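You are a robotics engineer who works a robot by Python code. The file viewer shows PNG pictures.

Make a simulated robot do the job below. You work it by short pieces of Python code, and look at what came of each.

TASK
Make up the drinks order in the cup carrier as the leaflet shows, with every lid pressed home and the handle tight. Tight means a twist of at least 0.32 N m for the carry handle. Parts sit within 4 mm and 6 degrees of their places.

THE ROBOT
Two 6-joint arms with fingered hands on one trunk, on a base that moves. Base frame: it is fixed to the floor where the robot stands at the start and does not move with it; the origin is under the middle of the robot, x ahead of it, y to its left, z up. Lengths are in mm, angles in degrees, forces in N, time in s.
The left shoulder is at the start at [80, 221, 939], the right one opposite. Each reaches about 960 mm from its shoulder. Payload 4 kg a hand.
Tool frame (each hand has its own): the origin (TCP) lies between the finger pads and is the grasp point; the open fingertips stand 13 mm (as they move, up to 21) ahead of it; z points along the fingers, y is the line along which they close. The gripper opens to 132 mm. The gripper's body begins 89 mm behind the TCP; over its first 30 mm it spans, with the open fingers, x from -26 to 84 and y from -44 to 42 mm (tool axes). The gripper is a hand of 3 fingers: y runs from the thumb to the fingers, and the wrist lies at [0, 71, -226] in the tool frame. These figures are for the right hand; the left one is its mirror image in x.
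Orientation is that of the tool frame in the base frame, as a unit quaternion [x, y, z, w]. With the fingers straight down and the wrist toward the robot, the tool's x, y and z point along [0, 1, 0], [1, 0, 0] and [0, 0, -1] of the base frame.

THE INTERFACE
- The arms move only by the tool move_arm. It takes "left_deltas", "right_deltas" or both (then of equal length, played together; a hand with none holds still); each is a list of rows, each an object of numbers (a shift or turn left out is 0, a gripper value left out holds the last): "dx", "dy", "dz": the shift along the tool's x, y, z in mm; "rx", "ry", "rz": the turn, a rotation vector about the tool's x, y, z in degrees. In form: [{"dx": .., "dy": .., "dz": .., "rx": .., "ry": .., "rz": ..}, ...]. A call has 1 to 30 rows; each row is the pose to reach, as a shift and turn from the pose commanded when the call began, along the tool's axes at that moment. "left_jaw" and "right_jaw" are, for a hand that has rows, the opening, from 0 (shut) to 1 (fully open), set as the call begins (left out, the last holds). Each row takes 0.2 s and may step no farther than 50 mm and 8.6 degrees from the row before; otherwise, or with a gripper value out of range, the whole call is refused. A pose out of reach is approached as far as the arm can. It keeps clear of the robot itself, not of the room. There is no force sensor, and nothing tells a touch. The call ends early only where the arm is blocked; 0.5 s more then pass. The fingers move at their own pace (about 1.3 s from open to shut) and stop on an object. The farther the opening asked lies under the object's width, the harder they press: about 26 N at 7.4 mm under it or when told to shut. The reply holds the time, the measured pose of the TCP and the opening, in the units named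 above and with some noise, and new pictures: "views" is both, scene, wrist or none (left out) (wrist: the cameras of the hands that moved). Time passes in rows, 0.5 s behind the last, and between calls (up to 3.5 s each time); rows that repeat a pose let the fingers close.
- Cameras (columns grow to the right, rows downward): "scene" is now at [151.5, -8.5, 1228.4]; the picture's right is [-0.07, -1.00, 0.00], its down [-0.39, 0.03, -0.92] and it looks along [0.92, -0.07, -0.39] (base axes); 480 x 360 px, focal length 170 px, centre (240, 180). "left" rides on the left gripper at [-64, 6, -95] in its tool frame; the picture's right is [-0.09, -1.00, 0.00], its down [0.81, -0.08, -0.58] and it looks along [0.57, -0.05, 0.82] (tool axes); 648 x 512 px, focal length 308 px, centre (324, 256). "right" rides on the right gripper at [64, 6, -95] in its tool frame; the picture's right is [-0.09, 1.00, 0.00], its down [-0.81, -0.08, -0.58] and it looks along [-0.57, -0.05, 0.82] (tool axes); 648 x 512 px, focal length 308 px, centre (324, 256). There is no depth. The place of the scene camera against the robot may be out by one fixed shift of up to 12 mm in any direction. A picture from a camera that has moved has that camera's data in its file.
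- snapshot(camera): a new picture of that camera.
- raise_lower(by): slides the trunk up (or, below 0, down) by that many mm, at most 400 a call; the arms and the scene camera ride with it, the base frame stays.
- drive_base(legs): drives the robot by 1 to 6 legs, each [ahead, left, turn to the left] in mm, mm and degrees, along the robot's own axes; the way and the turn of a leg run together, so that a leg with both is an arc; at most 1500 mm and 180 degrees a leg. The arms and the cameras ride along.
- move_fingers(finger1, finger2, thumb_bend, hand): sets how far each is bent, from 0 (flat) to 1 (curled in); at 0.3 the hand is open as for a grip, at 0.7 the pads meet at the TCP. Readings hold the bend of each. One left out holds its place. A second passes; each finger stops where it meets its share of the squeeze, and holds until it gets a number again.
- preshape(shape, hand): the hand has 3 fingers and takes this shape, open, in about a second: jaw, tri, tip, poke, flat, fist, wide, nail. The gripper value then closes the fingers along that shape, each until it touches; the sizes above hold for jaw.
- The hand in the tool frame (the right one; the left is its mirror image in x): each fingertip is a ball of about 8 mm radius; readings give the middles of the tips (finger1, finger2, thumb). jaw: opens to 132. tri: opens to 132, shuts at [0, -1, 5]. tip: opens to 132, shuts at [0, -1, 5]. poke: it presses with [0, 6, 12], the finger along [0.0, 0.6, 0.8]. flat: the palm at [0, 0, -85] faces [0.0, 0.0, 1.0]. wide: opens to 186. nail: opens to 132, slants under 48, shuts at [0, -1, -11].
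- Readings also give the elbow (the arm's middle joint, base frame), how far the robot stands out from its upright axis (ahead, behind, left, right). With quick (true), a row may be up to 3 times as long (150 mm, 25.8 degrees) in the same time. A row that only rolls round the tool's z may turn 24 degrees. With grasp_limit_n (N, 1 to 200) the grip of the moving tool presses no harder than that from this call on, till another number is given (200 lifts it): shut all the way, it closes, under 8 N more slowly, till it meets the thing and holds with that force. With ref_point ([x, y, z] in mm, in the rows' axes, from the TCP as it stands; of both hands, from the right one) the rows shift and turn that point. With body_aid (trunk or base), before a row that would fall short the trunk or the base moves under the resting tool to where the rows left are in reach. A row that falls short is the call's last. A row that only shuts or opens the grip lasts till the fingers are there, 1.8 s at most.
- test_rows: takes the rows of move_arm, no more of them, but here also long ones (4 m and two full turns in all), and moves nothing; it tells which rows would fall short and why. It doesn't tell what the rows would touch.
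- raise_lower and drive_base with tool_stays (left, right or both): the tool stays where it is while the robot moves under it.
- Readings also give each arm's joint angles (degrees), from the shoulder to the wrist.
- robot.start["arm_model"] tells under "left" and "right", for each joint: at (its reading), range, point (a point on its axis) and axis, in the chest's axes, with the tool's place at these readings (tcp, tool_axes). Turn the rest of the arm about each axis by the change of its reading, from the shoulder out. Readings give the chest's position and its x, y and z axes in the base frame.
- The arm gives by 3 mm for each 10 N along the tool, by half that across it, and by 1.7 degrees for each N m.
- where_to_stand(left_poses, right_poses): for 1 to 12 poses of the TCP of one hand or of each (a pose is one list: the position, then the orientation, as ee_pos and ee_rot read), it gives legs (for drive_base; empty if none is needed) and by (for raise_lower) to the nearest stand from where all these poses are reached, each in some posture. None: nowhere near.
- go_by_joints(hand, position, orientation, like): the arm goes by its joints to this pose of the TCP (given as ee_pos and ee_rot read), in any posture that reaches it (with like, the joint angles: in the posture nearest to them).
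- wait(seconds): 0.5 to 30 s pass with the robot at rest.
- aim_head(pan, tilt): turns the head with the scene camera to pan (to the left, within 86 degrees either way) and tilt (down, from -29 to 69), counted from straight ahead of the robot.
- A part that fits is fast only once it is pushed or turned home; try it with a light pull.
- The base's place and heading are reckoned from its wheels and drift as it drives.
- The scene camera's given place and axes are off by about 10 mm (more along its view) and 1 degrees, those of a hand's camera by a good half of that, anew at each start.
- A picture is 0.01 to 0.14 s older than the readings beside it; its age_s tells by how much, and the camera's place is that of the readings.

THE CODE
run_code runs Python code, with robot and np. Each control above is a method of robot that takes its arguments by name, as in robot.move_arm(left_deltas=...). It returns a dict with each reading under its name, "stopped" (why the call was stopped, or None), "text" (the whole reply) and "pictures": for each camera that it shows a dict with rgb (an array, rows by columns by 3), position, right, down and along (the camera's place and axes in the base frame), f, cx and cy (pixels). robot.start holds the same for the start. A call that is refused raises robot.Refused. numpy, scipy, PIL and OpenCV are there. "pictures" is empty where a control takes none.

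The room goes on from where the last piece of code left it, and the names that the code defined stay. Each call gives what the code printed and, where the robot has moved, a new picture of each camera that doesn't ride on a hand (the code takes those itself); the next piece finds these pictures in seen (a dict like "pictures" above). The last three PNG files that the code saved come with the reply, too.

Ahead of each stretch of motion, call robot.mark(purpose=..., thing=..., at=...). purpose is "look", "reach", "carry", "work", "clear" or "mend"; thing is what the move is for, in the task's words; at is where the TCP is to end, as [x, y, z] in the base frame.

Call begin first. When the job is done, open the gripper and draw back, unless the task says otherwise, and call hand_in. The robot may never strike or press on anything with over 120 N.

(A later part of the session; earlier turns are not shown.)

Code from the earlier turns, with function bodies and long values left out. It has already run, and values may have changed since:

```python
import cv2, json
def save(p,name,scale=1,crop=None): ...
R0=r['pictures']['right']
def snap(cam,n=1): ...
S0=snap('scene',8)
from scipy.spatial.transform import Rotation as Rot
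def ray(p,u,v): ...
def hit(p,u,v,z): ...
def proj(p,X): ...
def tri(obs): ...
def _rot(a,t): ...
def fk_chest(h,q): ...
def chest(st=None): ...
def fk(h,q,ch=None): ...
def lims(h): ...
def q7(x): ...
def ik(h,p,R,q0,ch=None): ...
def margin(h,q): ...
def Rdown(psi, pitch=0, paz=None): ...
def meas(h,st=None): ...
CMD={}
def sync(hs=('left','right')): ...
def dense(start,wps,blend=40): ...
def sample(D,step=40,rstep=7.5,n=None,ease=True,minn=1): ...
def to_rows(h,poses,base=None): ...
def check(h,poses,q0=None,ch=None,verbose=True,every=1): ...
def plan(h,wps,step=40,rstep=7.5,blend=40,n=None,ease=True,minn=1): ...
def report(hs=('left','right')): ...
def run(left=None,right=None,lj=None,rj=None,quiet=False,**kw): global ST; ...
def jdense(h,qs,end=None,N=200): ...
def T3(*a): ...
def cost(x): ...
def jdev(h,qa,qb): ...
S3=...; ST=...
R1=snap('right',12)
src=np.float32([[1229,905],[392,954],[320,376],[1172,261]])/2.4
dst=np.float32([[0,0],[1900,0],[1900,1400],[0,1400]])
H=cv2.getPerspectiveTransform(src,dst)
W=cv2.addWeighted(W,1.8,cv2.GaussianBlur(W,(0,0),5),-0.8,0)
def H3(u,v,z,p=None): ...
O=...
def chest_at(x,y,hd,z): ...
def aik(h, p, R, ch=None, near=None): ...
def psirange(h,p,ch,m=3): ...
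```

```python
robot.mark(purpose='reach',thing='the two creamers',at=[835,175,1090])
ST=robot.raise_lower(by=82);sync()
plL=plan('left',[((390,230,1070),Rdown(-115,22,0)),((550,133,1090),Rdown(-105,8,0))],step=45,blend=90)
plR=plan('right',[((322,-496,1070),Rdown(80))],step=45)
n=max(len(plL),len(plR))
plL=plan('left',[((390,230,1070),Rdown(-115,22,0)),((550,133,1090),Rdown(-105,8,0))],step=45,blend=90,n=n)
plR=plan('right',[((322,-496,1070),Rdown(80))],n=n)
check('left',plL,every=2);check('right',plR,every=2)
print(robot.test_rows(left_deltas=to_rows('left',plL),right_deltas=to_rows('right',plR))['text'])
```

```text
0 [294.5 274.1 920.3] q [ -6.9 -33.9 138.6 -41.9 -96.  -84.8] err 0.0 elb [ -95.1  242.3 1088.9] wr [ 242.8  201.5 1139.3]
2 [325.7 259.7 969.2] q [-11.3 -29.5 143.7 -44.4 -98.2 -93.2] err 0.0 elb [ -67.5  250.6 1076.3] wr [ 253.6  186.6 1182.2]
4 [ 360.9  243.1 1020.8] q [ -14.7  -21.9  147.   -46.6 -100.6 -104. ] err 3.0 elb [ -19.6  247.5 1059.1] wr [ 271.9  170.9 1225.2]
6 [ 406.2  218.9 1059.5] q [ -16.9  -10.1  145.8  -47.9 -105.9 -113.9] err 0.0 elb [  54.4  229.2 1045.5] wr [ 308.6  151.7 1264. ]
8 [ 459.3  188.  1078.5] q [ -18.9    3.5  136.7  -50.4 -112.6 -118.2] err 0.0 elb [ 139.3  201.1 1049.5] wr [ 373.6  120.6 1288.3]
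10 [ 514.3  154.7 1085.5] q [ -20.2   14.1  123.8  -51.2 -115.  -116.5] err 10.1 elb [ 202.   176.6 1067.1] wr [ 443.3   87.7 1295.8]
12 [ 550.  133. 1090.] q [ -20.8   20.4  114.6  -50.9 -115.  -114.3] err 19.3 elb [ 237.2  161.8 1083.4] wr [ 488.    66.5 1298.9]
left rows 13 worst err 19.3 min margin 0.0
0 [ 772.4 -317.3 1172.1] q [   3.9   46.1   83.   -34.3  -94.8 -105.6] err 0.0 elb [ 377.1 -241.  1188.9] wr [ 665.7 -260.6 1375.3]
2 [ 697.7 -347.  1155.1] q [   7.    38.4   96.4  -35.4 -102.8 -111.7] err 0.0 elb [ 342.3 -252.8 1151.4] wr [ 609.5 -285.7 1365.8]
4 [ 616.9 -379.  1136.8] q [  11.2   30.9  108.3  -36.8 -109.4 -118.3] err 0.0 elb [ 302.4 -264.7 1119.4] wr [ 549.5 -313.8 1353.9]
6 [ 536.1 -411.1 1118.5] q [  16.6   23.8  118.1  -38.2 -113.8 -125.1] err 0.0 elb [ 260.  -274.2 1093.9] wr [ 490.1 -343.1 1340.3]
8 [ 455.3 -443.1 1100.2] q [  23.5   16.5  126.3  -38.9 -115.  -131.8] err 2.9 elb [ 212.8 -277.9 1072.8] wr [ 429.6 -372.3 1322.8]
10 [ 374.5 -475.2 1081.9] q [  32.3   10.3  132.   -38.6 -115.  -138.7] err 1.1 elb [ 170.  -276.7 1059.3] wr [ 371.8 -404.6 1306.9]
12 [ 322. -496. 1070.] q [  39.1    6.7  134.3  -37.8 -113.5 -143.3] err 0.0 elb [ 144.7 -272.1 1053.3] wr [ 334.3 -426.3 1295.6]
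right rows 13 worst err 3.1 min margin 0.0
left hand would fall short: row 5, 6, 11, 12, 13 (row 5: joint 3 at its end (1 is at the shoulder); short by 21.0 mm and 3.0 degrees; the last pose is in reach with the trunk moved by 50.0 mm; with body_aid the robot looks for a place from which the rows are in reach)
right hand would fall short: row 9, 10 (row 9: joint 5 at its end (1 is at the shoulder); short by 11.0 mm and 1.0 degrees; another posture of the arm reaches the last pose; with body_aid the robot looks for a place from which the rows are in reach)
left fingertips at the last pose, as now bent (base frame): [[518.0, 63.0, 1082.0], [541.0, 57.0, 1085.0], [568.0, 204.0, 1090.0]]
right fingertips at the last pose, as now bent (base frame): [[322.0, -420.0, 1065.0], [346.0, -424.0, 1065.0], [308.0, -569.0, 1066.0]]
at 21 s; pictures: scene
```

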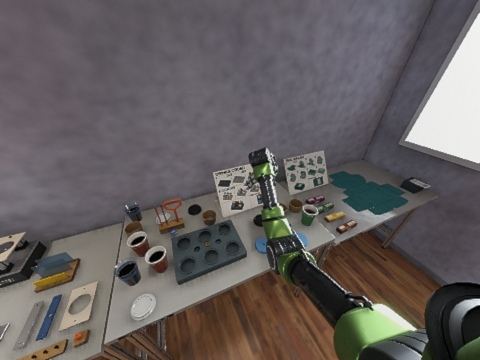

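```python
wL=[((420,235,1040),Rdown(-120,22,0)),((545,135,1085),Rdown(-125,14,0))]
wR=[((340,-496,1040),Rdown(85,5,-20))]
plL=plan('left',wL,step=45,blend=90,n=14);plR=plan('right',wR,n=14)
check('left',plL,every=2);check('right',plR,every=2)
t=robot.test_rows(left_deltas=to_rows('left',plL),right_deltas=to_rows('right',plR))['text'];print(t)
if 'fall short' not in t:
    run(left=plL,right=plR)
    S4=snap('scene',6);save(S4,'s.png',3)
```

```text
0 [295.2 274.9 916.7] q [ -6.6 -33.8 138.  -41.8 -95.4 -84.8] err 0.0 elb [ -94.7  241.2 1088.6] wr [ 244.   202.3 1135.7]
2 [329.6 263.9 950.6] q [ -9.7 -29.6 140.6 -43.6 -95.2 -92.4] err 0.0 elb [ -68.7  246.5 1076.4] wr [ 259.4  190.6 1164.1]
4 [366.9 251.9 987.3] q [ -11.5  -24.2  142.8  -44.2  -94.  -101.8] err 0.0 elb [ -35.4  244.8 1063.7] wr [ 276.7  181.1 1194.1]
6 [ 408.6  233.6 1022. ] q [ -13.4  -16.3  142.7  -43.8  -94.5 -111.4] err 0.0 elb [  14.6  236.8 1050.7] wr [ 304.   168.  1223.7]
8 [ 451.9  207.4 1048.8] q [ -15.9   -6.4  139.3  -43.9  -97.8 -118.6] err 0.0 elb [  77.7  222.  1044.5] wr [ 343.3  146.3 1249.7]
10 [ 495.4  174.7 1067.1] q [ -18.7    4.   132.3  -44.8 -102.  -122.6] err 0.0 elb [ 142.4  200.3 1050. ] wr [ 391.9  115.7 1271.4]
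12 [ 535.3  142.8 1081.5] q [ -20.8   13.2  123.9  -45.4 -104.8 -124.5] err 0.0 elb [ 195.9  177.4 1065. ] wr [ 439.5   84.7 1289.7]
13 [ 545.  135. 1085.] q [ -21.3   15.3  121.6  -45.4 -105.3 -124.8] err 0.0 elb [ 207.9  171.8 1069.8] wr [ 451.1   77.1 1294.1]
left rows 14 worst err 0.0 min margin 3.9
0 [ 774.5 -316.7 1171.3] q [   3.8   46.1   82.7  -34.3  -94.3 -105.4] err 0.0 elb [ 377.2 -240.7 1188.9] wr [ 666.7 -260.2 1374. ]
2 [ 708.3 -344.  1151.3] q [   6.7   38.4   95.2  -34.8 -100.3 -110.8] err 0.0 elb [ 342.1 -251.2 1151.1] wr [ 614.1 -283.  1359.4]
4 [ 636.8 -373.5 1129.7] q [  10.4   30.6  106.4  -35.5 -104.9 -116.3] err 0.0 elb [ 301.4 -261.1 1118.2] wr [ 557.8 -308.2 1342.8]
6 [ 565.3 -403.1 1108.1] q [  15.1   23.2  115.8  -35.8 -107.8 -121.7] err 0.0 elb [ 257.8 -268.2 1091.8] wr [ 501.9 -333.9 1325.2]
8 [ 493.8 -432.6 1086.5] q [  20.9   15.9  123.5  -35.5 -108.7 -126.9] err 0.0 elb [ 211.8 -270.6 1071.3] wr [ 446.4 -360.2 1306.5]
10 [ 422.3 -462.1 1064.9] q [  28.2    8.9  129.3  -34.3 -107.6 -132.1] err 0.0 elb [ 165.7 -266.  1056.8] wr [ 391.1 -387.1 1286.9]
12 [ 356.1 -489.4 1044.9] q [  36.5    2.9  133.   -32.5 -104.6 -137.3] err 0.0 elb [ 127.  -254.5 1048.7] wr [ 340.1 -412.5 1267.9]
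13 [ 340. -496. 1040.] q [  38.8    1.5  133.6  -31.9 -103.5 -138.6] err 0.0 elb [ 118.8 -250.7 1047.5] wr [ 327.7 -418.8 1263.1]
right rows 14 worst err 0.0 min margin 6.3
every row is in reach
left fingertips at the last pose, as now bent (base frame): [[493.0, 80.0, 1069.0], [512.0, 66.0, 1074.0], [586.0, 195.0, 1092.0]]
right fingertips at the last pose, as now bent (base frame): [[334.0, -420.0, 1032.0], [358.0, -422.0, 1034.0], [333.0, -570.0, 1038.0]]
left pos [ 543.4  133.9 1086.5] d [-1.6 -1.1  1.5] rot d [-0.3  0.1  0.1] w 132.0 q [ -21.4   15.3  122.3  -45.4 -105.8 -125. ]
right pos [ 339.2 -496.  1039.8] d [-0.8  0.  -0.2] rot d [ 0.1 -0.1 -0.2] w 131.9 q [  38.8    1.4  134.1  -31.9 -103.9 -138.6]
at 25 s; pictures: scene, s.png
```

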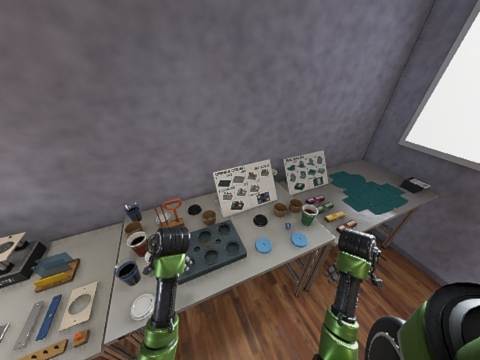

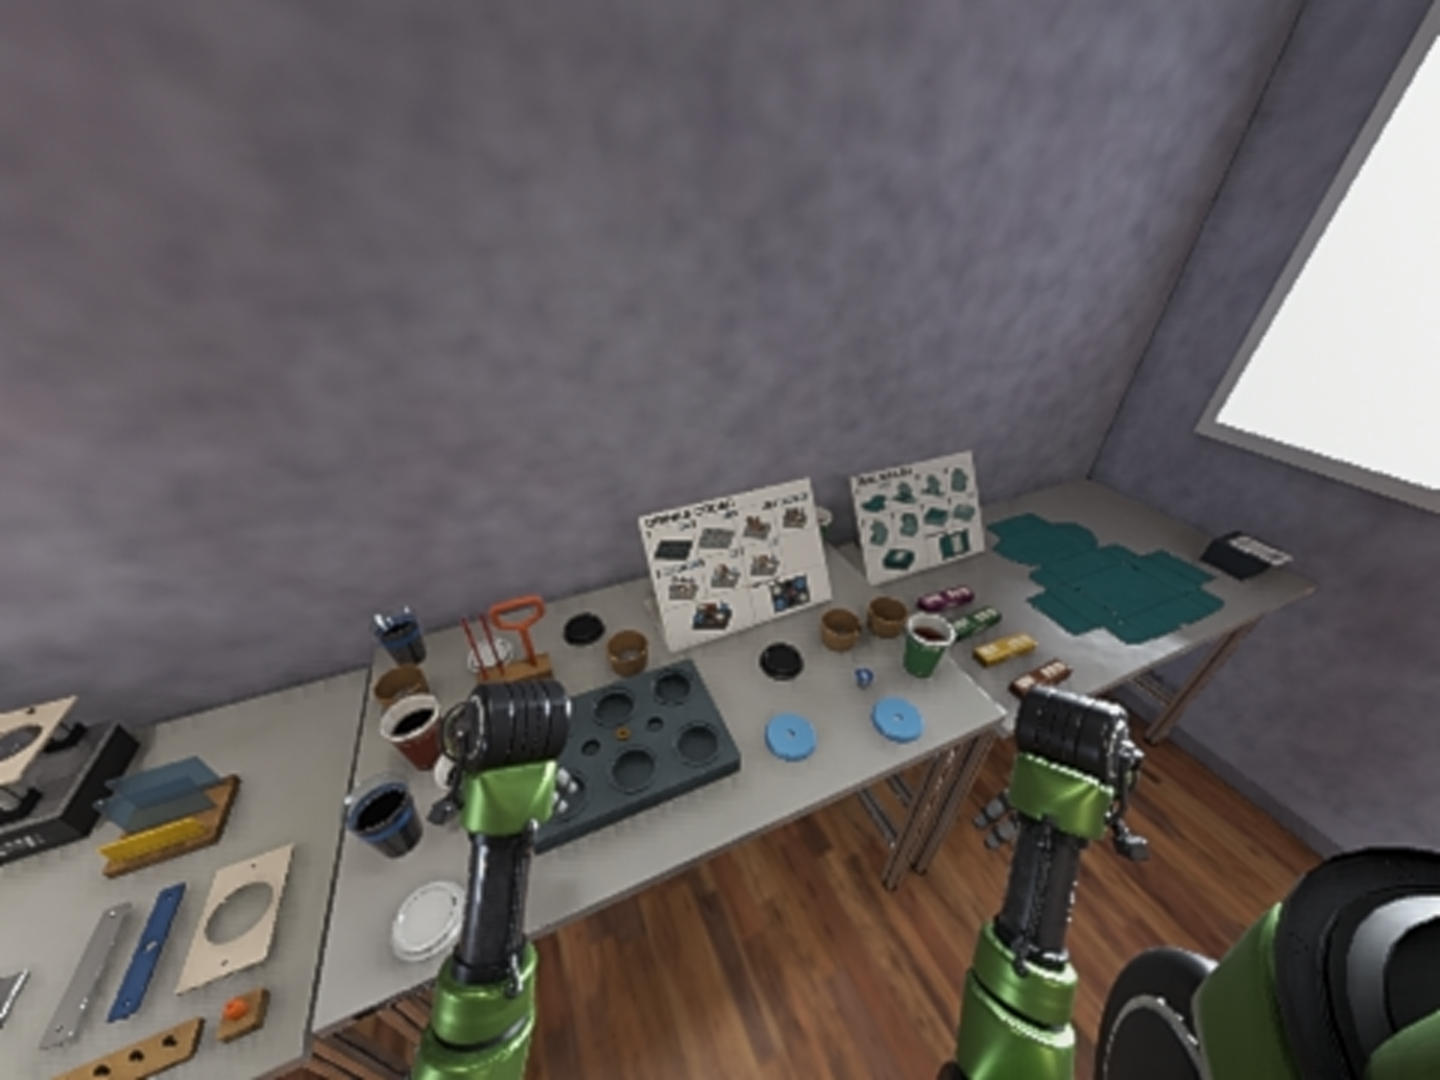

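```python
L1=snap('left',4);R2=snap('right',4)
save(L1['rgb'][::-1,::-1],'l.png',2);save(R2['rgb'][::-1,::-1],'r.png',2)
S4=snap('scene',12)
a=cv2.resize(S4['rgb'][150:210,245:305],None,fx=12,fy=12,interpolation=cv2.INTER_CUBIC);b=cv2.resize(S0['rgb'][125:185,290:350],None,fx=12,fy=12,interpolation=cv2.INTER_CUBIC)
save(np.hstack([a,b]),'a.png')
```

```text
at 25 s; pictures: l.png, r.png, a.png
```

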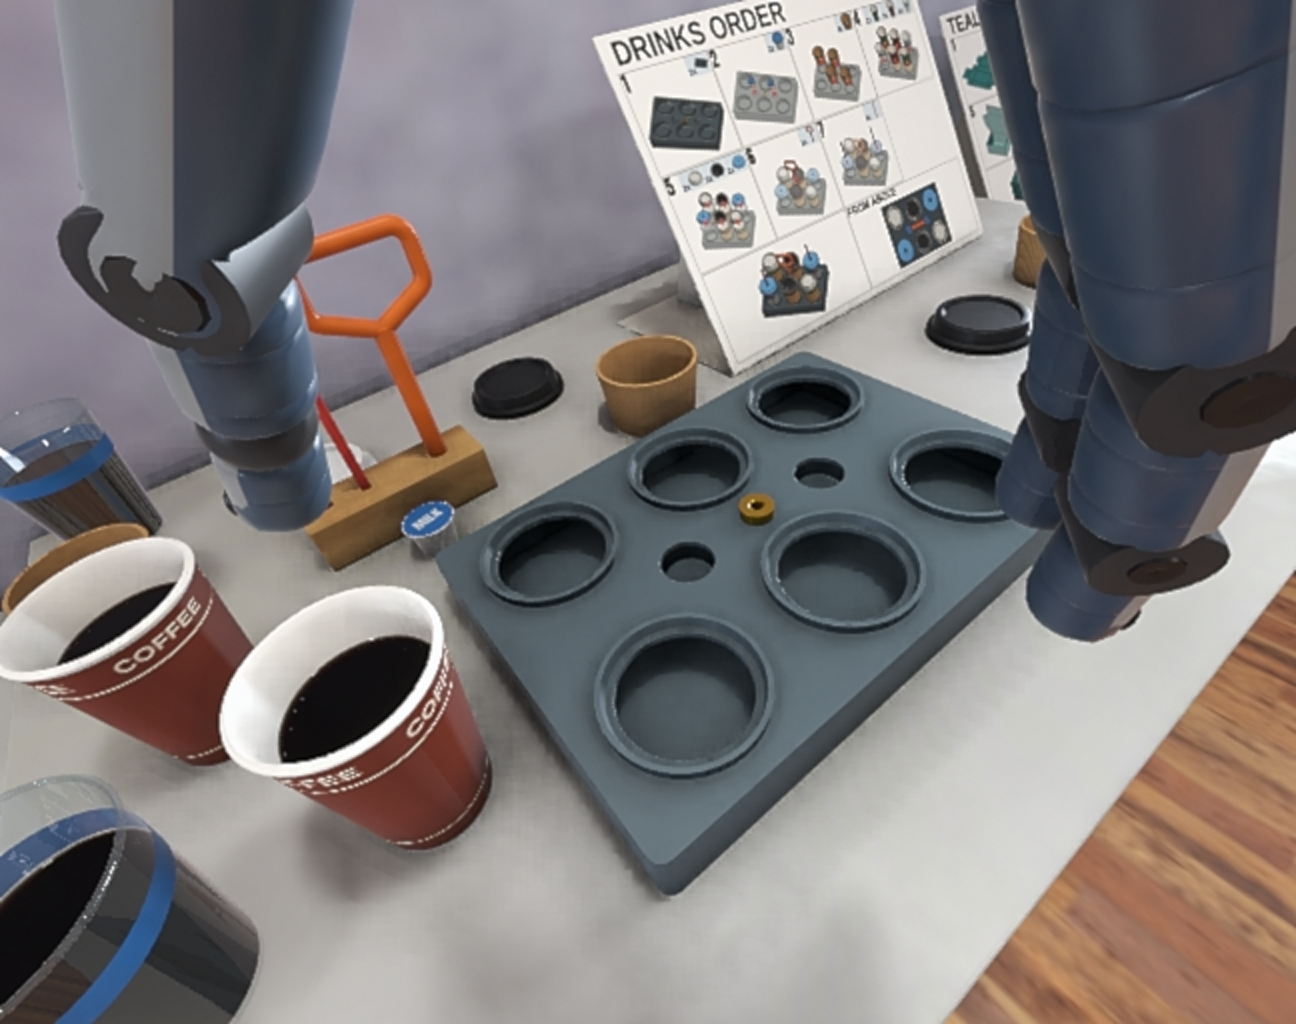

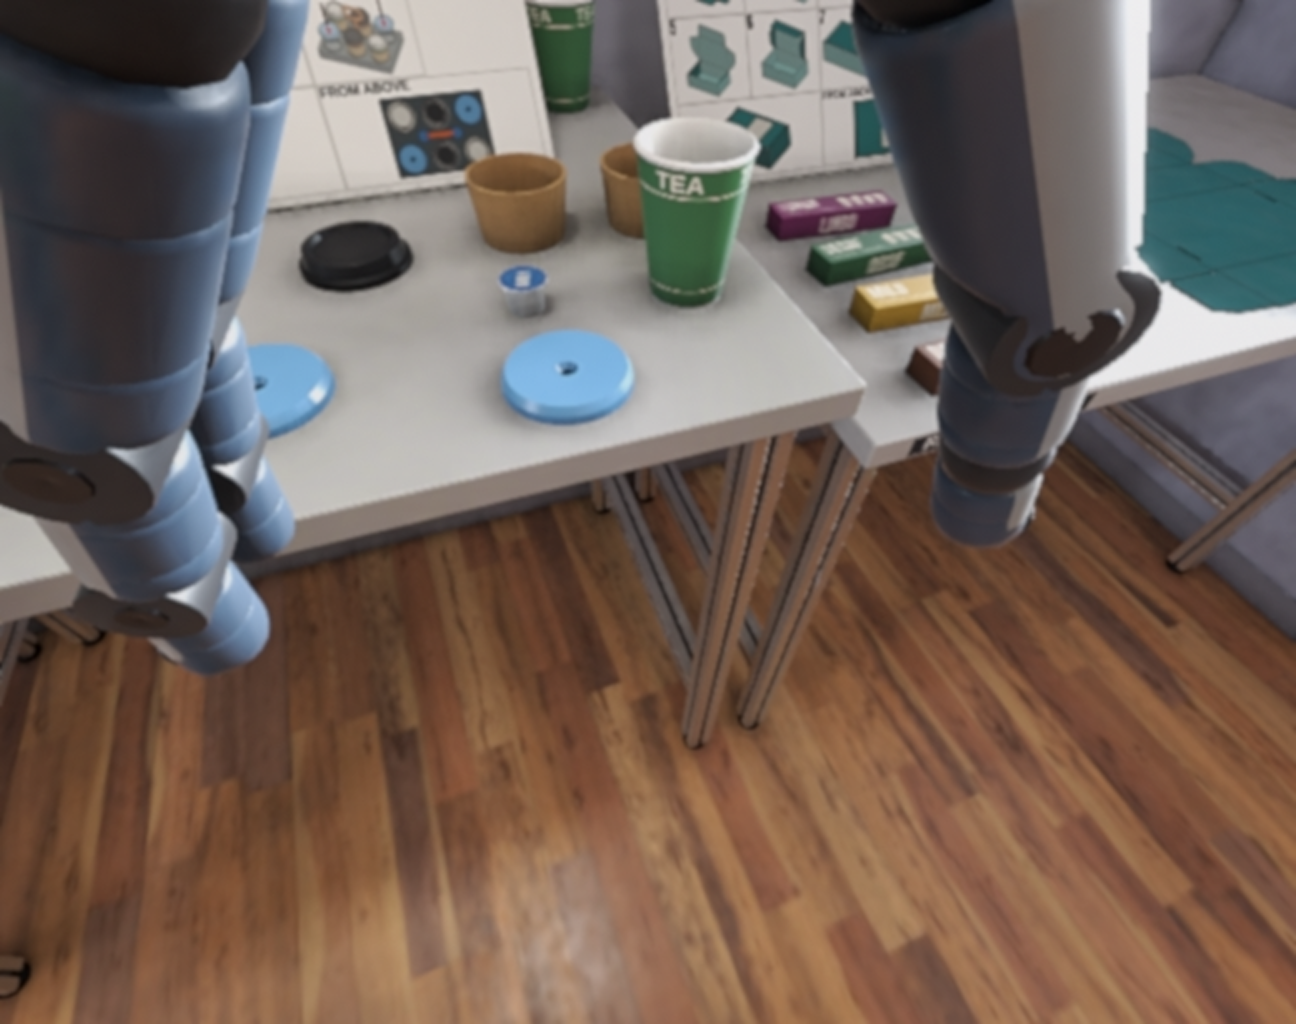

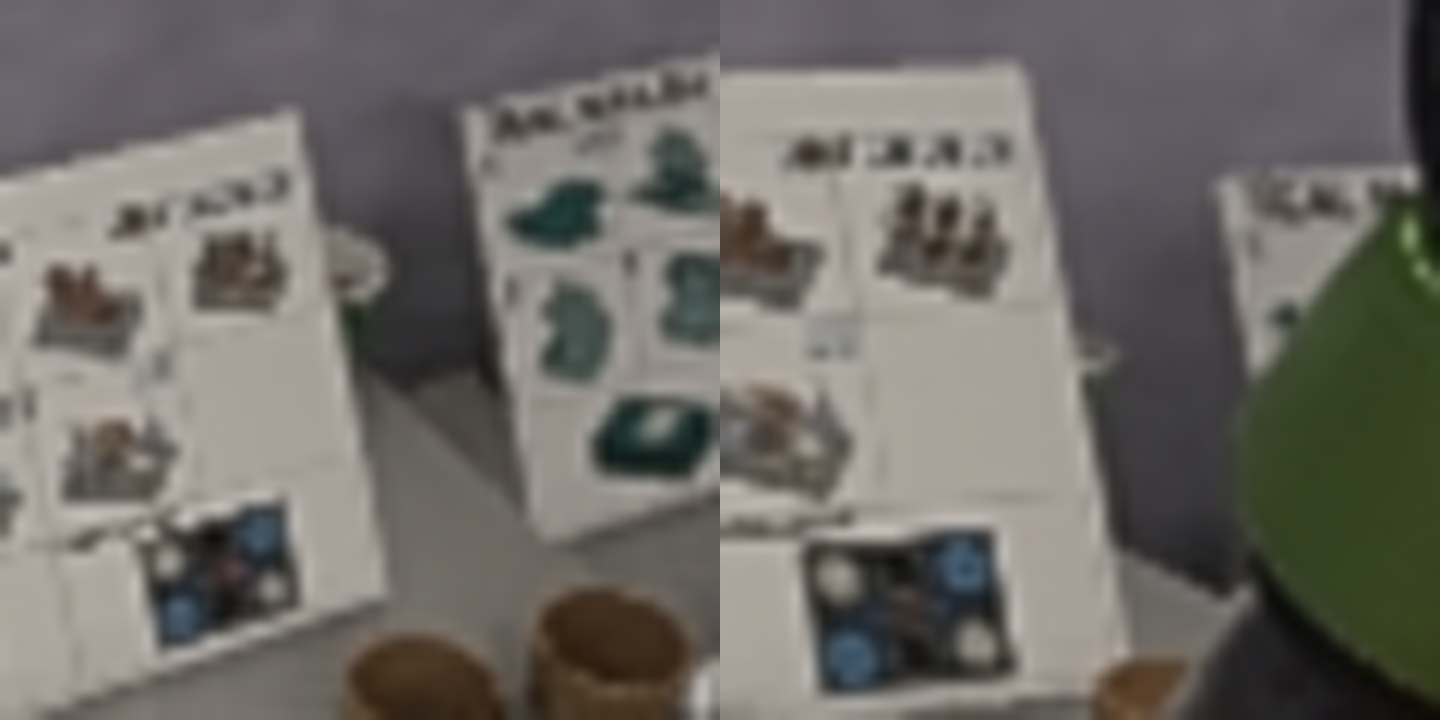

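```python
def HF(p,x,y,z,s=2): return hit(p,648-x/s,512-y/s,z)
print('grnB',HF(R2,567,103,850),'grnA',HF(R2,686,287,850),'leaf BR',HF(R2,555,172,850),'leaf2 BL',HF(R2,680,188,850))
print('rim right',tri([(S4,245+388/12,150+268/12),(S0,290+397/12,125+352/12)]))
print('leaf TR',tri([(S4,245+297/12,150+108/12),(S0,290+302/12,125+62/12)]))
print('leaf2 TL',tri([(S4,245+462/12,150+105/12),(S0,290+497/12,125+175/12)]))
print('leaf BR',hit(S4,245+388/12,150+595/12,850),'leaf2 BL',hit(S4,245+540/12,150+545/12,850))
print('leg',HF(R2,693,743,0))
for (x,y,hd,z) in [(310,-35,8.2,1420),(310,-35,8.2,1300),(340,-70,8.2,1300),(340,-70,8.2,1380)]:
    ch=chest_at(x,y,hd,z)
    for p in [(1110,-560,955),(1150,-560,955)]:
        print(x,y,z,p,psirange('right',np.array(p),ch))
```

```text
grnB [1220.3 -549.1  850. ] grnA [ 742.2 -604.2  850. ] leaf BR [ 998.3 -514.2  850. ] leaf2 BL [ 937.4 -641.7  850. ]
rim right (array([1160.2, -608.5,  963.3]), [array([-0.2, -0. ]), array([0.2, 0. ])])
leaf TR (array([1120.9, -510.5, 1115.6]), [array([-0.2, -0. ]), array([0.3, 0. ])])
leaf2 TL (array([1217.8, -678.8, 1044.7]), [array([-0.1, -0. ]), array([0.1, 0. ])])
leaf BR [ 976.5 -539.   850. ] leaf2 BL [ 995.  -652.2  850. ]
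leg [ 646.3 -648.4    0. ]
310 -35 1420 (1110, -560, 955) ('....................................', None)
310 -35 1420 (1150, -560, 955) ('....................................', None)
310 -35 1300 (1110, -560, 955) ('##............................###..#', 1156)
310 -35 1300 (1150, -560, 955) ('....................................', None)
340 -70 1300 (1110, -560, 955) ('######....................#######..#', 1095)
340 -70 1300 (1150, -560, 955) ('###...........................###..#', 1146)
340 -70 1380 (1110, -560, 955) ('#####.......................#####..#', 1160)
340 -70 1380 (1150, -560, 955) ('................................##.#', 1227)
at 25 s; pictures: none, as the robot has not moved
```

```python
O['grnB']=np.array([1155,-563,955.])
for (x,y,hd,z) in [(340,-60,8.2,1460),(340,-60,8.2,1520),(340,-60,8.2,1300)]:
    ch=chest_at(x,y,hd,z);print(x,y,z)
    for k,v in O.items():
        if k.startswith('tab') or (z==1300 and k!='grnB'):continue
        p=v.copy()
        if k[0]=='h' and k!='handle': p[2]=970
        print('%7s'%k,*psirange('left',p,ch),*psirange('right',p,ch))
```

```text
340 -60 1460
 creamL .###########.............########### 1087 #####.##########...............##### 1132
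 creamR .................................... None #######...............##########.### 1083
   slvL ##..############..........########## 1125 .................................... None
   slvM ##############.....###############.# 1116 ##..###########............######### 1099
  slvR1 .................................... None ########...............##########.## 1088
  slvR2 .................................... None #########...........############.### 1107
   redA #..#######...................####### 1086 ######..#########................### 1110
   redB ##..########..................###### 1085 ######.#######...................... 1198
   clrA ###..#######....................#### 1085 #######..#########...............### 1161
   clrB ##.#######.....................##### 1190 .................................... None
   grnA .................................... None #####.................########..#### 1087
    wlA ####.##########................##### 1118 ########..##############......###### 1109
    wlB #.########...................####### 1144 .................................... None
    blA #####.........................#####. 1174 ###.####..........................## 1186
    blB ............................###.###. 1202 ##########...............##########. 1083
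    buA ##########.....###############.##### 1103 ##########...............##########. 1104
    buB .................................... None ######...............#########..#### 1084
 handle .########...................#######. 1119 ####..#########...............###### 1164
    st1 ..########...................####### 1114 ####..#########.................#### 1205
    st2 ..#######....................####### 1114 ####..##########..............###### 1188
    hFL #######....................#######.. 1095 ######..########..................## 1084
    hFM #####....................#######..## 1084 #####..#######....................## 1084
    hFR ####...................########..### 1084 ###..#######....................#### 1094
    hBL .#######...................########. 1084 #####..########.................#### 1095
    hBM #######..................########..# 1084 ####..#######...................#### 1084
    hBR ######..................########..## 1093 ##..#######....................##### 1083
  wellL ########.................#########.# 1084 #####..#########...............##### 1083
  wellR #######................#########..## 1083 ####.#########................###### 1083
   grnB .................................... None .................................... None
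340 -60 1520
 creamL .#############.........############# 1147 #####.#######.....................## 1200
 creamR .................................... None ########.............###########.### 1143
   slvL ##.##########................####### 1187 .................................... None
   slvM ##########.............###########.# 1179 ##..################################ 1160
  slvR1 .................................... None ##########...........############.## 1148
  slvR2 .................................... None ##########.........#############.### 1168
   redA #.#########.................######## 1146 ######..###########............##### 1167
   redB ##..#########...............######## 1144 ..####.####......................... 1268
   clrA ###..#########................###### 1144 #######..#######.................... 1222
   clrB ##.#####.........................### 1257 .................................... None
   grnA .................................... None ######...............#########..#### 1145
    wlA ####.############............####### 1167 ########..#########...............## 1174
    wlB #.####..........................#### 1218 .................................... None
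    blA .................................... None .................................... None
    blB .................................... None ############...........############. 1143
    buA ######.............###########.##### 1167 ############............###########. 1156
    buB .................................... None #######............############.#### 1144
 handle .#########.................########. 1170 ####..############.........######### 1214
    st1 ..#########.................######## 1166 ####..#######.....................## 1259
    st2 ..#########................######### 1166 ####..#########.................#### 1240
    hFL ########..................########.. 1155 ######..#########................### 1143
    hFM ######.................#########..## 1144 #####..########.................#### 1144
    hFR ######................#########..### 1143 ###..########..................##### 1154
    hBL .########.................#########. 1144 #####..#########...............##### 1152
    hBM ########................#########..# 1144 ####.##########................##### 1144
    hBR ########..............##########..## 1151 ##..#########................####### 1143
  wellL ##########.............###########.# 1144 #####.############............###### 1143
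  wellR #########............###########..## 1143 ####.###########.............####### 1143
   grnB .................................... None .................................... None
340 -60 1300
   grnB .................................... None ##.............................##..# 1166
at 25 s; pictures: none, as the robot has not moved
```

```python
robot.mark(purpose='reach',thing='the two creamers',at=[865,151,1085])
ST=robot.drive_base(legs=[[339,-82,8.2]]);print(ST['text']);sync()
ST=robot.aim_head(pan=-8,tilt=62)
S5=snap('scene',8);save(S5,'s.png',3)
L2=snap('left',4);R3=snap('right',4)
save(L2['rgb'][::-1,::-1],'l.png',2);save(R3['rgb'][::-1,::-1],'r.png',2)
```

```text
time: 27.8
left_ee_pos: [855.3, 154.9, 1087.6]
left_ee_rot: [0.966, -0.228, 0.115, -0.043]
left_grip_width: 132.0
left_shape: jaw
left_bend: [0.3, 0.3, 0.3]
left_fingertips: [[-12.5, 74.9, 5.1], [12.1, 74.2, 5.4], [0.6, -75.0, 4.6]]
left_joint angles: [-21.4, 15.3, 0.0, 122.5, -45.4, -105.9, -125.1]
left_elbow: [519.8, 141.2, 1069.0]
right_ee_pos: [745.3, -497.5, 1040.7]
right_ee_rot: [-0.029, 0.999, -0.009, 0.043]
right_grip_width: 131.9
right_shape: jaw
right_bend: [0.3, 0.3, 0.3]
right_fingertips: [[12.4, 73.8, 5.1], [-12.4, 74.4, 4.6], [-0.4, -74.5, 3.8]]
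right_joint angles: [38.9, 1.3, 0.0, 134.2, -31.8, -103.9, -138.6]
right_elbow: [494.6, -288.9, 1047.6]
trunk travel left (down, up): [-673.0, 167.0]
robot x, y, heading: [340.1, -56.6, 8.5]
stands out: [599.0, 290.0, 313.0, 582.0]
chest position: [339.8, -58.6, 1421.0]
chest axes: [[0.9889, 0.1483, -0.0002], [-0.1483, 0.9889, 0.0004], [0.0002, -0.0004, 1.0]]
head pan, tilt: [-15.0, 34.9]
at 29 s; pictures: scene, s.png, l.png, r.png
```

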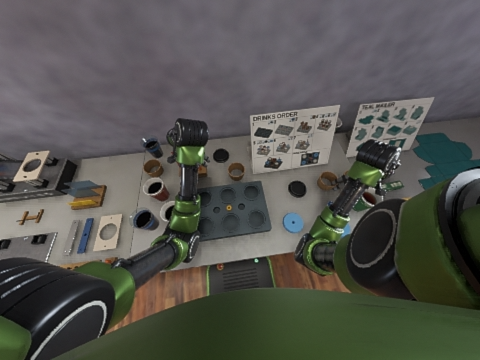

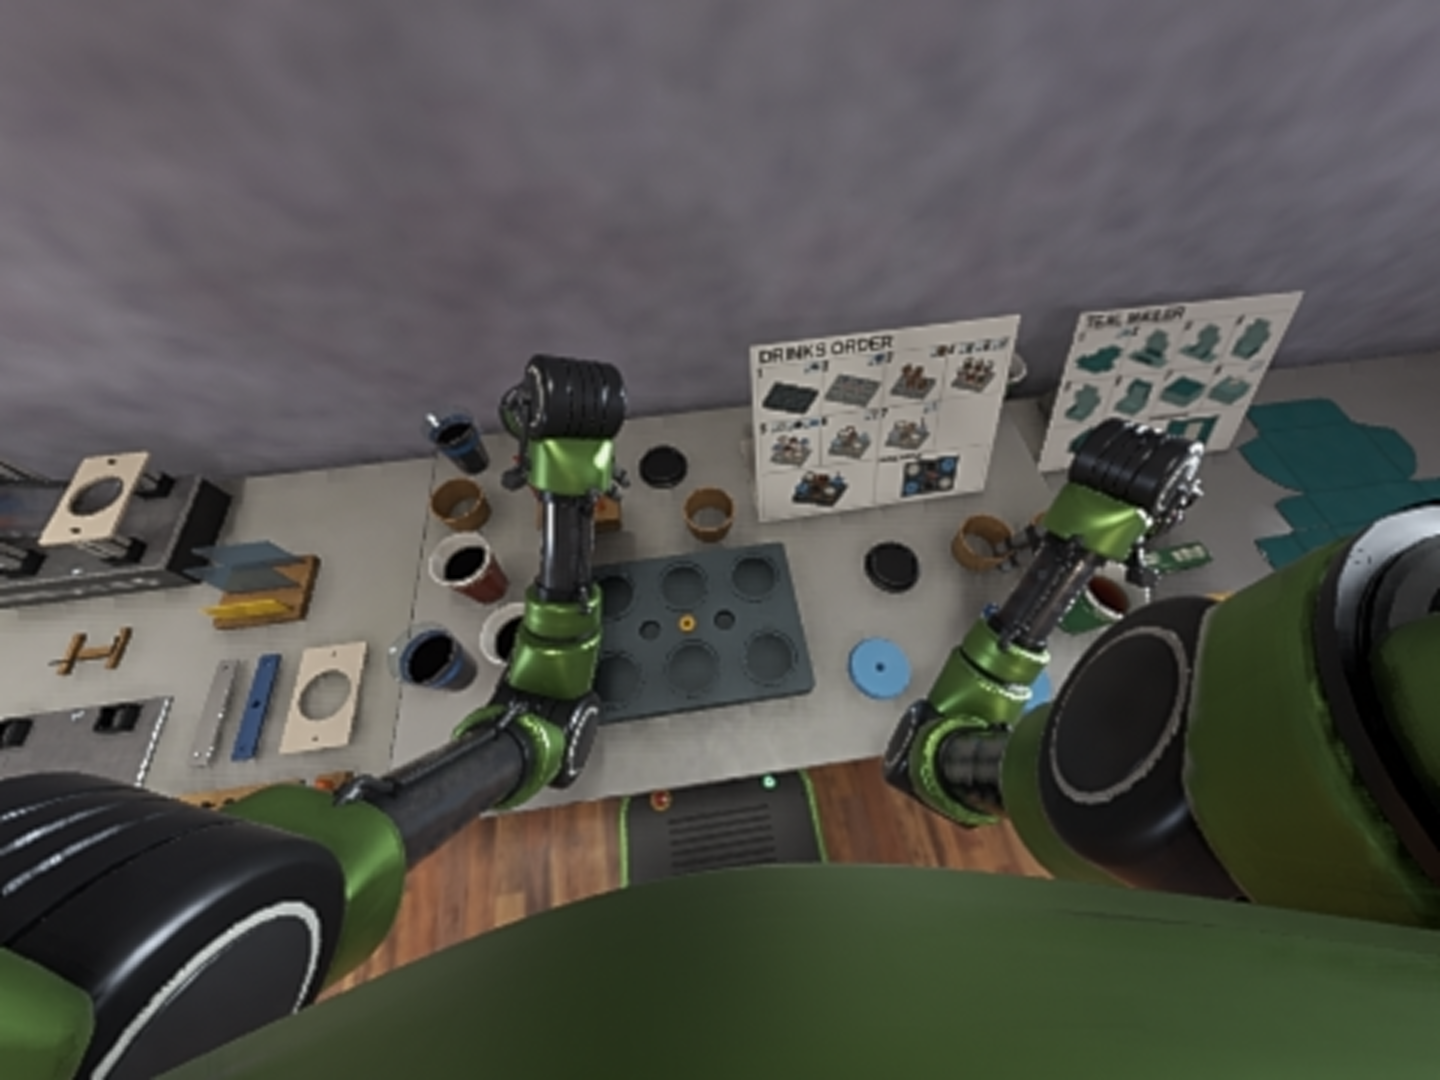

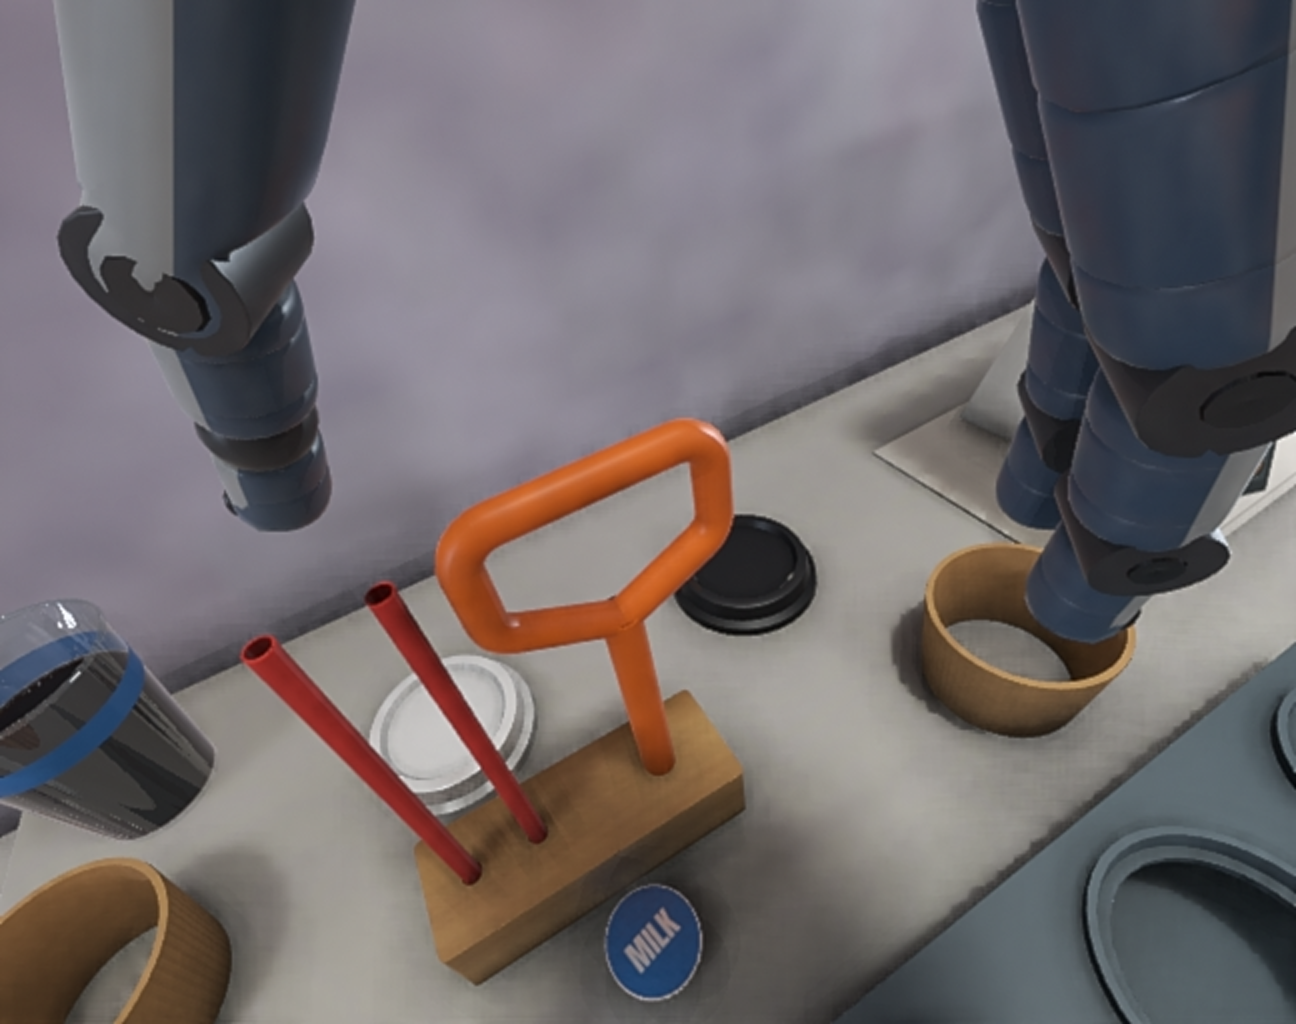

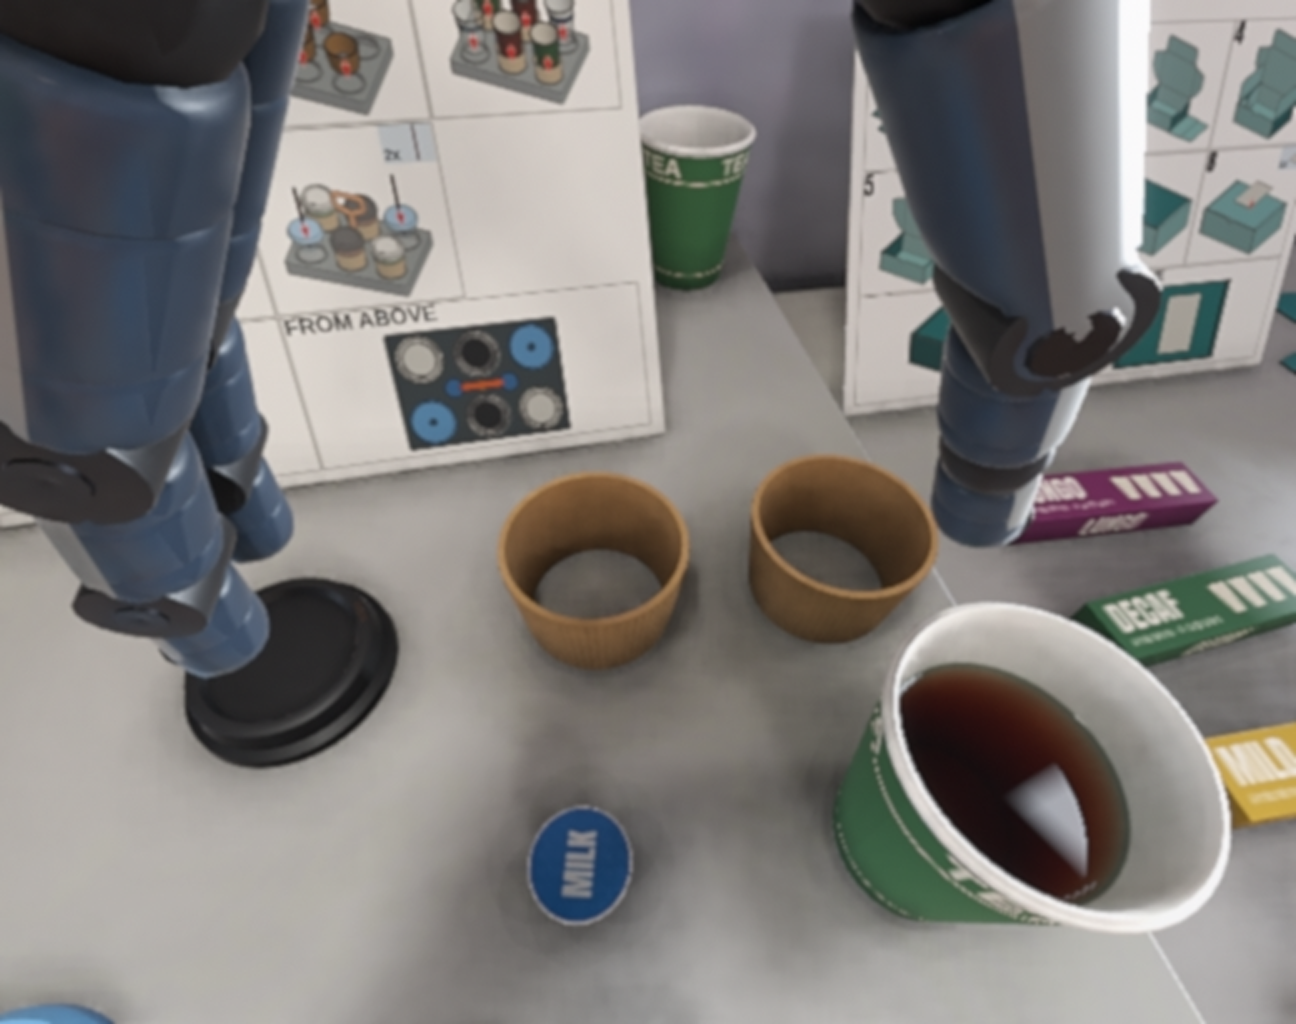

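```python
from scipy.ndimage import map_coordinates, gaussian_filter
PICS={}
def reg(name,p,cam,epoch=1):
    p['cam']=cam;p['name']=name;p['epoch']=epoch;PICS[name]=p;return p
for n_,p_,c_,e_ in [('L1',L1,'left',0),('R1',R1,'right',0),('R2',R2,'right',0),('L2',L2,'left',1),('R3',R3,'right',1),('S5',S5,'scene',1)]: reg(n_,p_,c_,e_)
np.set_printoptions(precision=2,suppress=True,linewidth=170)
for h,p in [('left',L2),('right',R3)]:
    t,R=meas(h);print(h,R.T@(p['position']-t),[np.round(R.T@p[k],3) for k in ['right','down','along']],p['f'],p['cx'],p['cy'])
    tips=np.array(ST[h+'_fingertips']);print((np.array([648,512])-proj(p,t+tips@R.T))*2)
print('creamL',HF(L2,654,941,878),'creamR',HF(R3,580,864,878))
print('block',[HF(L2,*xy,z) for xy,z in [((477,984),850),((745,808),850),((446,962),885),((743,772),885),((415,850),885),((688,690),885)]])
print(S5['position'],[ (k,hit(S5,u/3,v/3,z)) for k,u,v,z in [('wellL',650,630,890),('wellR',724,620,890),('nut',687,623,898),('hFM',692,668,890),('hFR',770,658,890),('hBM',683,585,890),('hBR',754,577,890),('slvM',709,508,897),('slvR1',982,535,897)]])
print('slvM',HF(L2,1030,618,897),'slvR1',HF(R3,594,550,897),'slvR2',HF(R3,843,526,897))
```

```text
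left [-63.46   7.27 -94.02] [array([-0.09, -1.  , -0.  ]), array([ 0.81, -0.08, -0.57]), array([ 0.57, -0.05,  0.82])] 307.8 324.0 256.0
[[1064.47  630.6 ]
 [1023.1   515.13]
 [ 264.3   503.18]]
right [ 61.93   6.11 -95.15] [array([-0.09,  1.  , -0.  ]), array([-0.81, -0.08, -0.57]), array([-0.57, -0.05,  0.82])] 307.8 324.0 256.0
[[ 233.04  642.23]
 [ 265.5   522.99]
 [1027.16  511.8 ]]
creamL [846.93 180.35 878.  ] creamR [ 724.42 -475.05  878.  ]
block [array([867.67, 256.45, 850.  ]), array([888.26, 120.02, 850.  ]), array([868.98, 257.73, 885.  ]), array([890.23, 119.7 , 885.  ]), array([915.9, 266.2, 885. ]), array([938.84, 126.01, 885.  ])]
[ 449.5  -54.  1640.7] [('wellL', array([689.5 ,  55.37, 890.  ])), ('wellR', array([706.49, -57.27, 890.  ])), ('nut', array([698.46,  -1.13, 898.  ])), ('hFM', array([632.34, -10.66, 890.  ])), ('hFR', array([ 648.27, -125.88,  890.  ])), ('hBM', array([764.01,   8.32, 890.  ])), ('hBR', array([ 778.95, -104.94,  890.  ])), ('slvM', array([903.37, -30.43, 897.  ])), ('slvR1', array([ 855.34, -484.03,  897.  ]))]
slvM [898.43 -42.99 897.  ] slvR1 [ 850.62 -478.35  897.  ] slvR2 [ 862.18 -599.01  897.  ]
at 29 s; pictures: none, as the robot has not moved
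```

```python
ps=[robot.snapshot(camera='left') for _ in range(6)]
print(ps[0].keys())
for r in ps:
    p=r['pictures']['left'];print(p['position'],np.array(p['along'])*100,np.array(p['right'])*100,p['age_s'])
save(L1['rgb'][::-1,::-1],'a.png',5,(215,170,520,400))
```

```text
dict_keys(['stopped', 'text', 'taken', 'pictures'])
[ 776.3  174.1 1163.4] [ 71.74 -18.44 -67.18] [34.65 93.11 11.44] 0.043
[ 776.3  174.1 1163.4] [ 71.74 -18.44 -67.18] [34.65 93.11 11.44] 0.043
[ 776.3  174.1 1163.4] [ 71.74 -18.44 -67.18] [34.65 93.11 11.44] 0.043
[ 776.3  174.1 1163.4] [ 71.74 -18.44 -67.18] [34.65 93.11 11.44] 0.043
[ 776.3  174.1 1163.4] [ 71.74 -18.44 -67.18] [34.65 93.11 11.44] 0.043
[ 776.3  174.1 1163.4] [ 71.74 -18.44 -67.18] [34.65 93.11 11.44] 0.043
at 29 s; pictures: a.png
```

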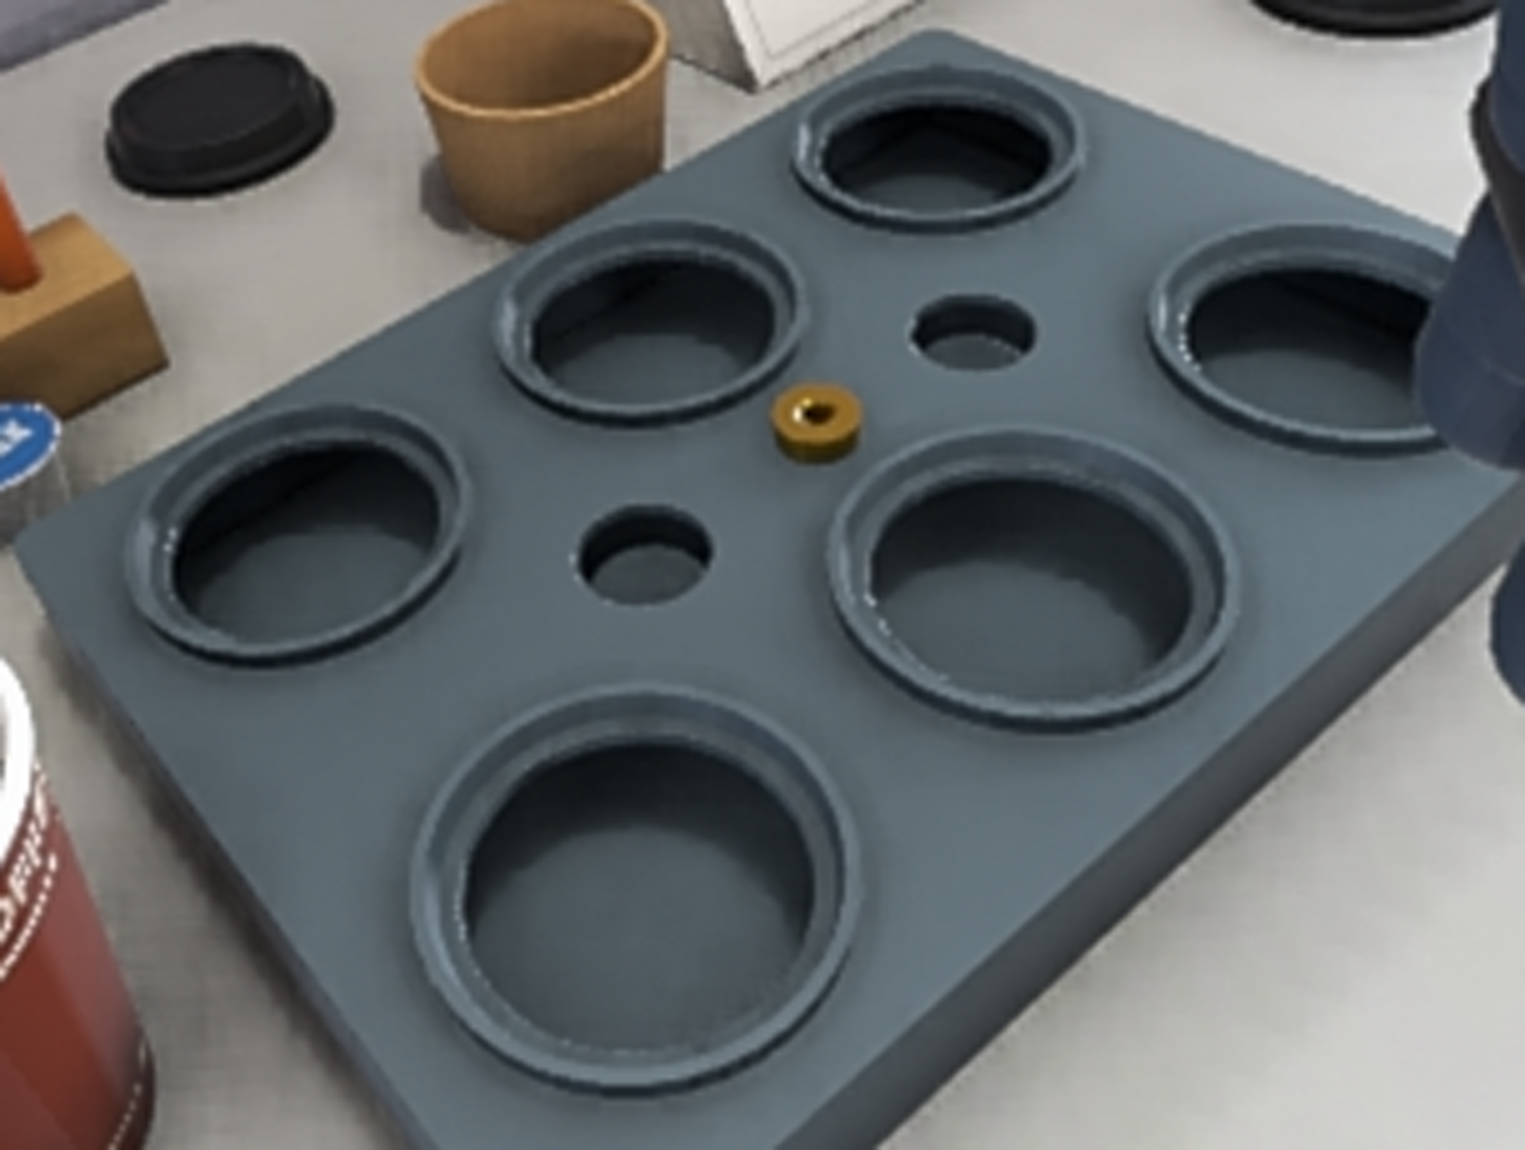

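```python
LOG=[]
def look(h,name,n=3,show=True,s=2):
    p=reg(name,snap(h,n),h)
    if h!='scene':
        t,R=meas(h);p['tool']=(t,R);p['cmd']=CMD[h];p['tips']=np.array(ST[h+'_fingertips'])
        if show: save(p['rgb'][::-1,::-1],h[0]+'.png',s)
    elif show: save(p,'s.png',3)
    return p
L2['tool']=meas('left');R3['tool']=meas('right')
def both(wL,wR,stepL=40,stepR=40,blend=40,rstep=7.5):
    n=max(len(plan('left',wL,stepL,rstep,blend)),len(plan('right',wR,stepR,rstep,blend)))
    return plan('left',wL,blend=blend,step=stepL,rstep=rstep,n=n),plan('right',wR,blend=blend,step=stepR,rstep=rstep,n=n)
def test(left=None,right=None):
    a={}
    if left: a['left_deltas']=to_rows('left',left[::-1][::1+len(left)//31][::-1])
    if right: a['right_deltas']=to_rows('right',right[::-1][::1+len(right)//31][::-1])
    t=robot.test_rows(**a)['text'];ok='fall short' not in t
    if not ok: print(t)
    return ok
RcL=Rdown(-88,5,8);RcR=Rdown(108)
plL,plR=both([((836,178,1050),Rdown(-95,12,8)),((841,179.5,925),RcL)],[((724,-475,925),RcR)],30,30,30)
check('left',plL,every=2);check('right',plR,every=2)
if test(plL,plR):
    robot.mark(purpose='reach',thing='the two creamers',at=[841,179.5,925])
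    run(plL,plR,lj=0.45,rj=0.45)
    look('left','L3');look('right','R4')
```

```text
0 [ 852.61  158.13 1082.35] q [ -21.01   14.98  121.86  -46.07 -106.88 -122.81] err 0.0 elb [ 516.87  143.14 1068.92] wr [ 772.03   86.39 1292.71]
2 [ 841.53  171.38 1060.77] q [ -19.56   13.98  119.72  -48.54 -111.96 -113.71] err 0.0 elb [ 511.54  147.63 1066.65] wr [ 779.68   95.14 1275.83]
4 [ 837.46  178.44 1013.55] q [ -18.21   12.16  113.82  -47.49 -113.08 -104.33] err 0.0 elb [ 500.88  152.5  1062.77] wr [ 795.47  102.09 1233.32]
6 [839.6  179.08 959.88] q [ -17.55   11.16  105.82  -45.02 -110.67  -97.48] err 0.0 elb [ 494.92  154.81 1060.8 ] wr [ 812.79  104.26 1182.53]
8 [841.  179.5 925. ] q [ -17.09   11.18   99.94  -43.4  -108.93  -93.18] err 0.0 elb [ 495.17  155.66 1060.84] wr [ 824.06  106.11 1149.09]
left rows 9 worst err 0.0 min margin 1.2
0 [ 744.04 -496.17 1033.85] q [  38.88    0.27  133.88  -31.41 -102.66 -138.74] err 0.0 elb [ 486.23 -284.86 1046.09] wr [ 720.54 -422.43 1257.26]
2 [ 738.85 -490.69 1005.69] q [  38.75   -3.45  132.34  -29.63  -97.58 -139.17] err 0.0 elb [ 465.22 -272.51 1044.29] wr [ 715.61 -418.64 1229.68]
4 [ 733.25 -484.77  975.24] q [  38.58   -7.02  130.23  -28.02  -92.04 -139.94] err 0.0 elb [ 444.91 -260.71 1044.05] wr [ 710.4  -414.53 1199.85]
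6 [ 727.64 -478.85  944.79] q [  38.38  -10.1   127.69  -26.67  -86.51 -140.98] err 0.0 elb [ 427.33 -250.65 1045.03] wr [ 705.33 -410.39 1170.  ]
8 [ 724. -475.  925.] q [  38.24  -11.84  125.82  -25.92  -82.95 -141.78] err 0.0 elb [ 417.41 -245.07 1046.05] wr [ 702.11 -407.67 1150.59]
right rows 9 worst err 0.0 min margin 12.3
left pos [842.3 177.9 922.4] d [ 1.3 -1.6 -2.6] rot d [0.19 0.15 0.07] w 59.5 q [ -17.2   11.2   99.9  -43.6 -109.   -93.2]
right pos [ 727.2 -473.8  923.4] d [ 3.2  1.2 -1.6] rot d [0.1  0.13 0.19] w 59.2 q [  38.1  -11.7  125.7  -25.8  -83.1 -141.7]
at 31 s; pictures: scene, l.png, r.png
```

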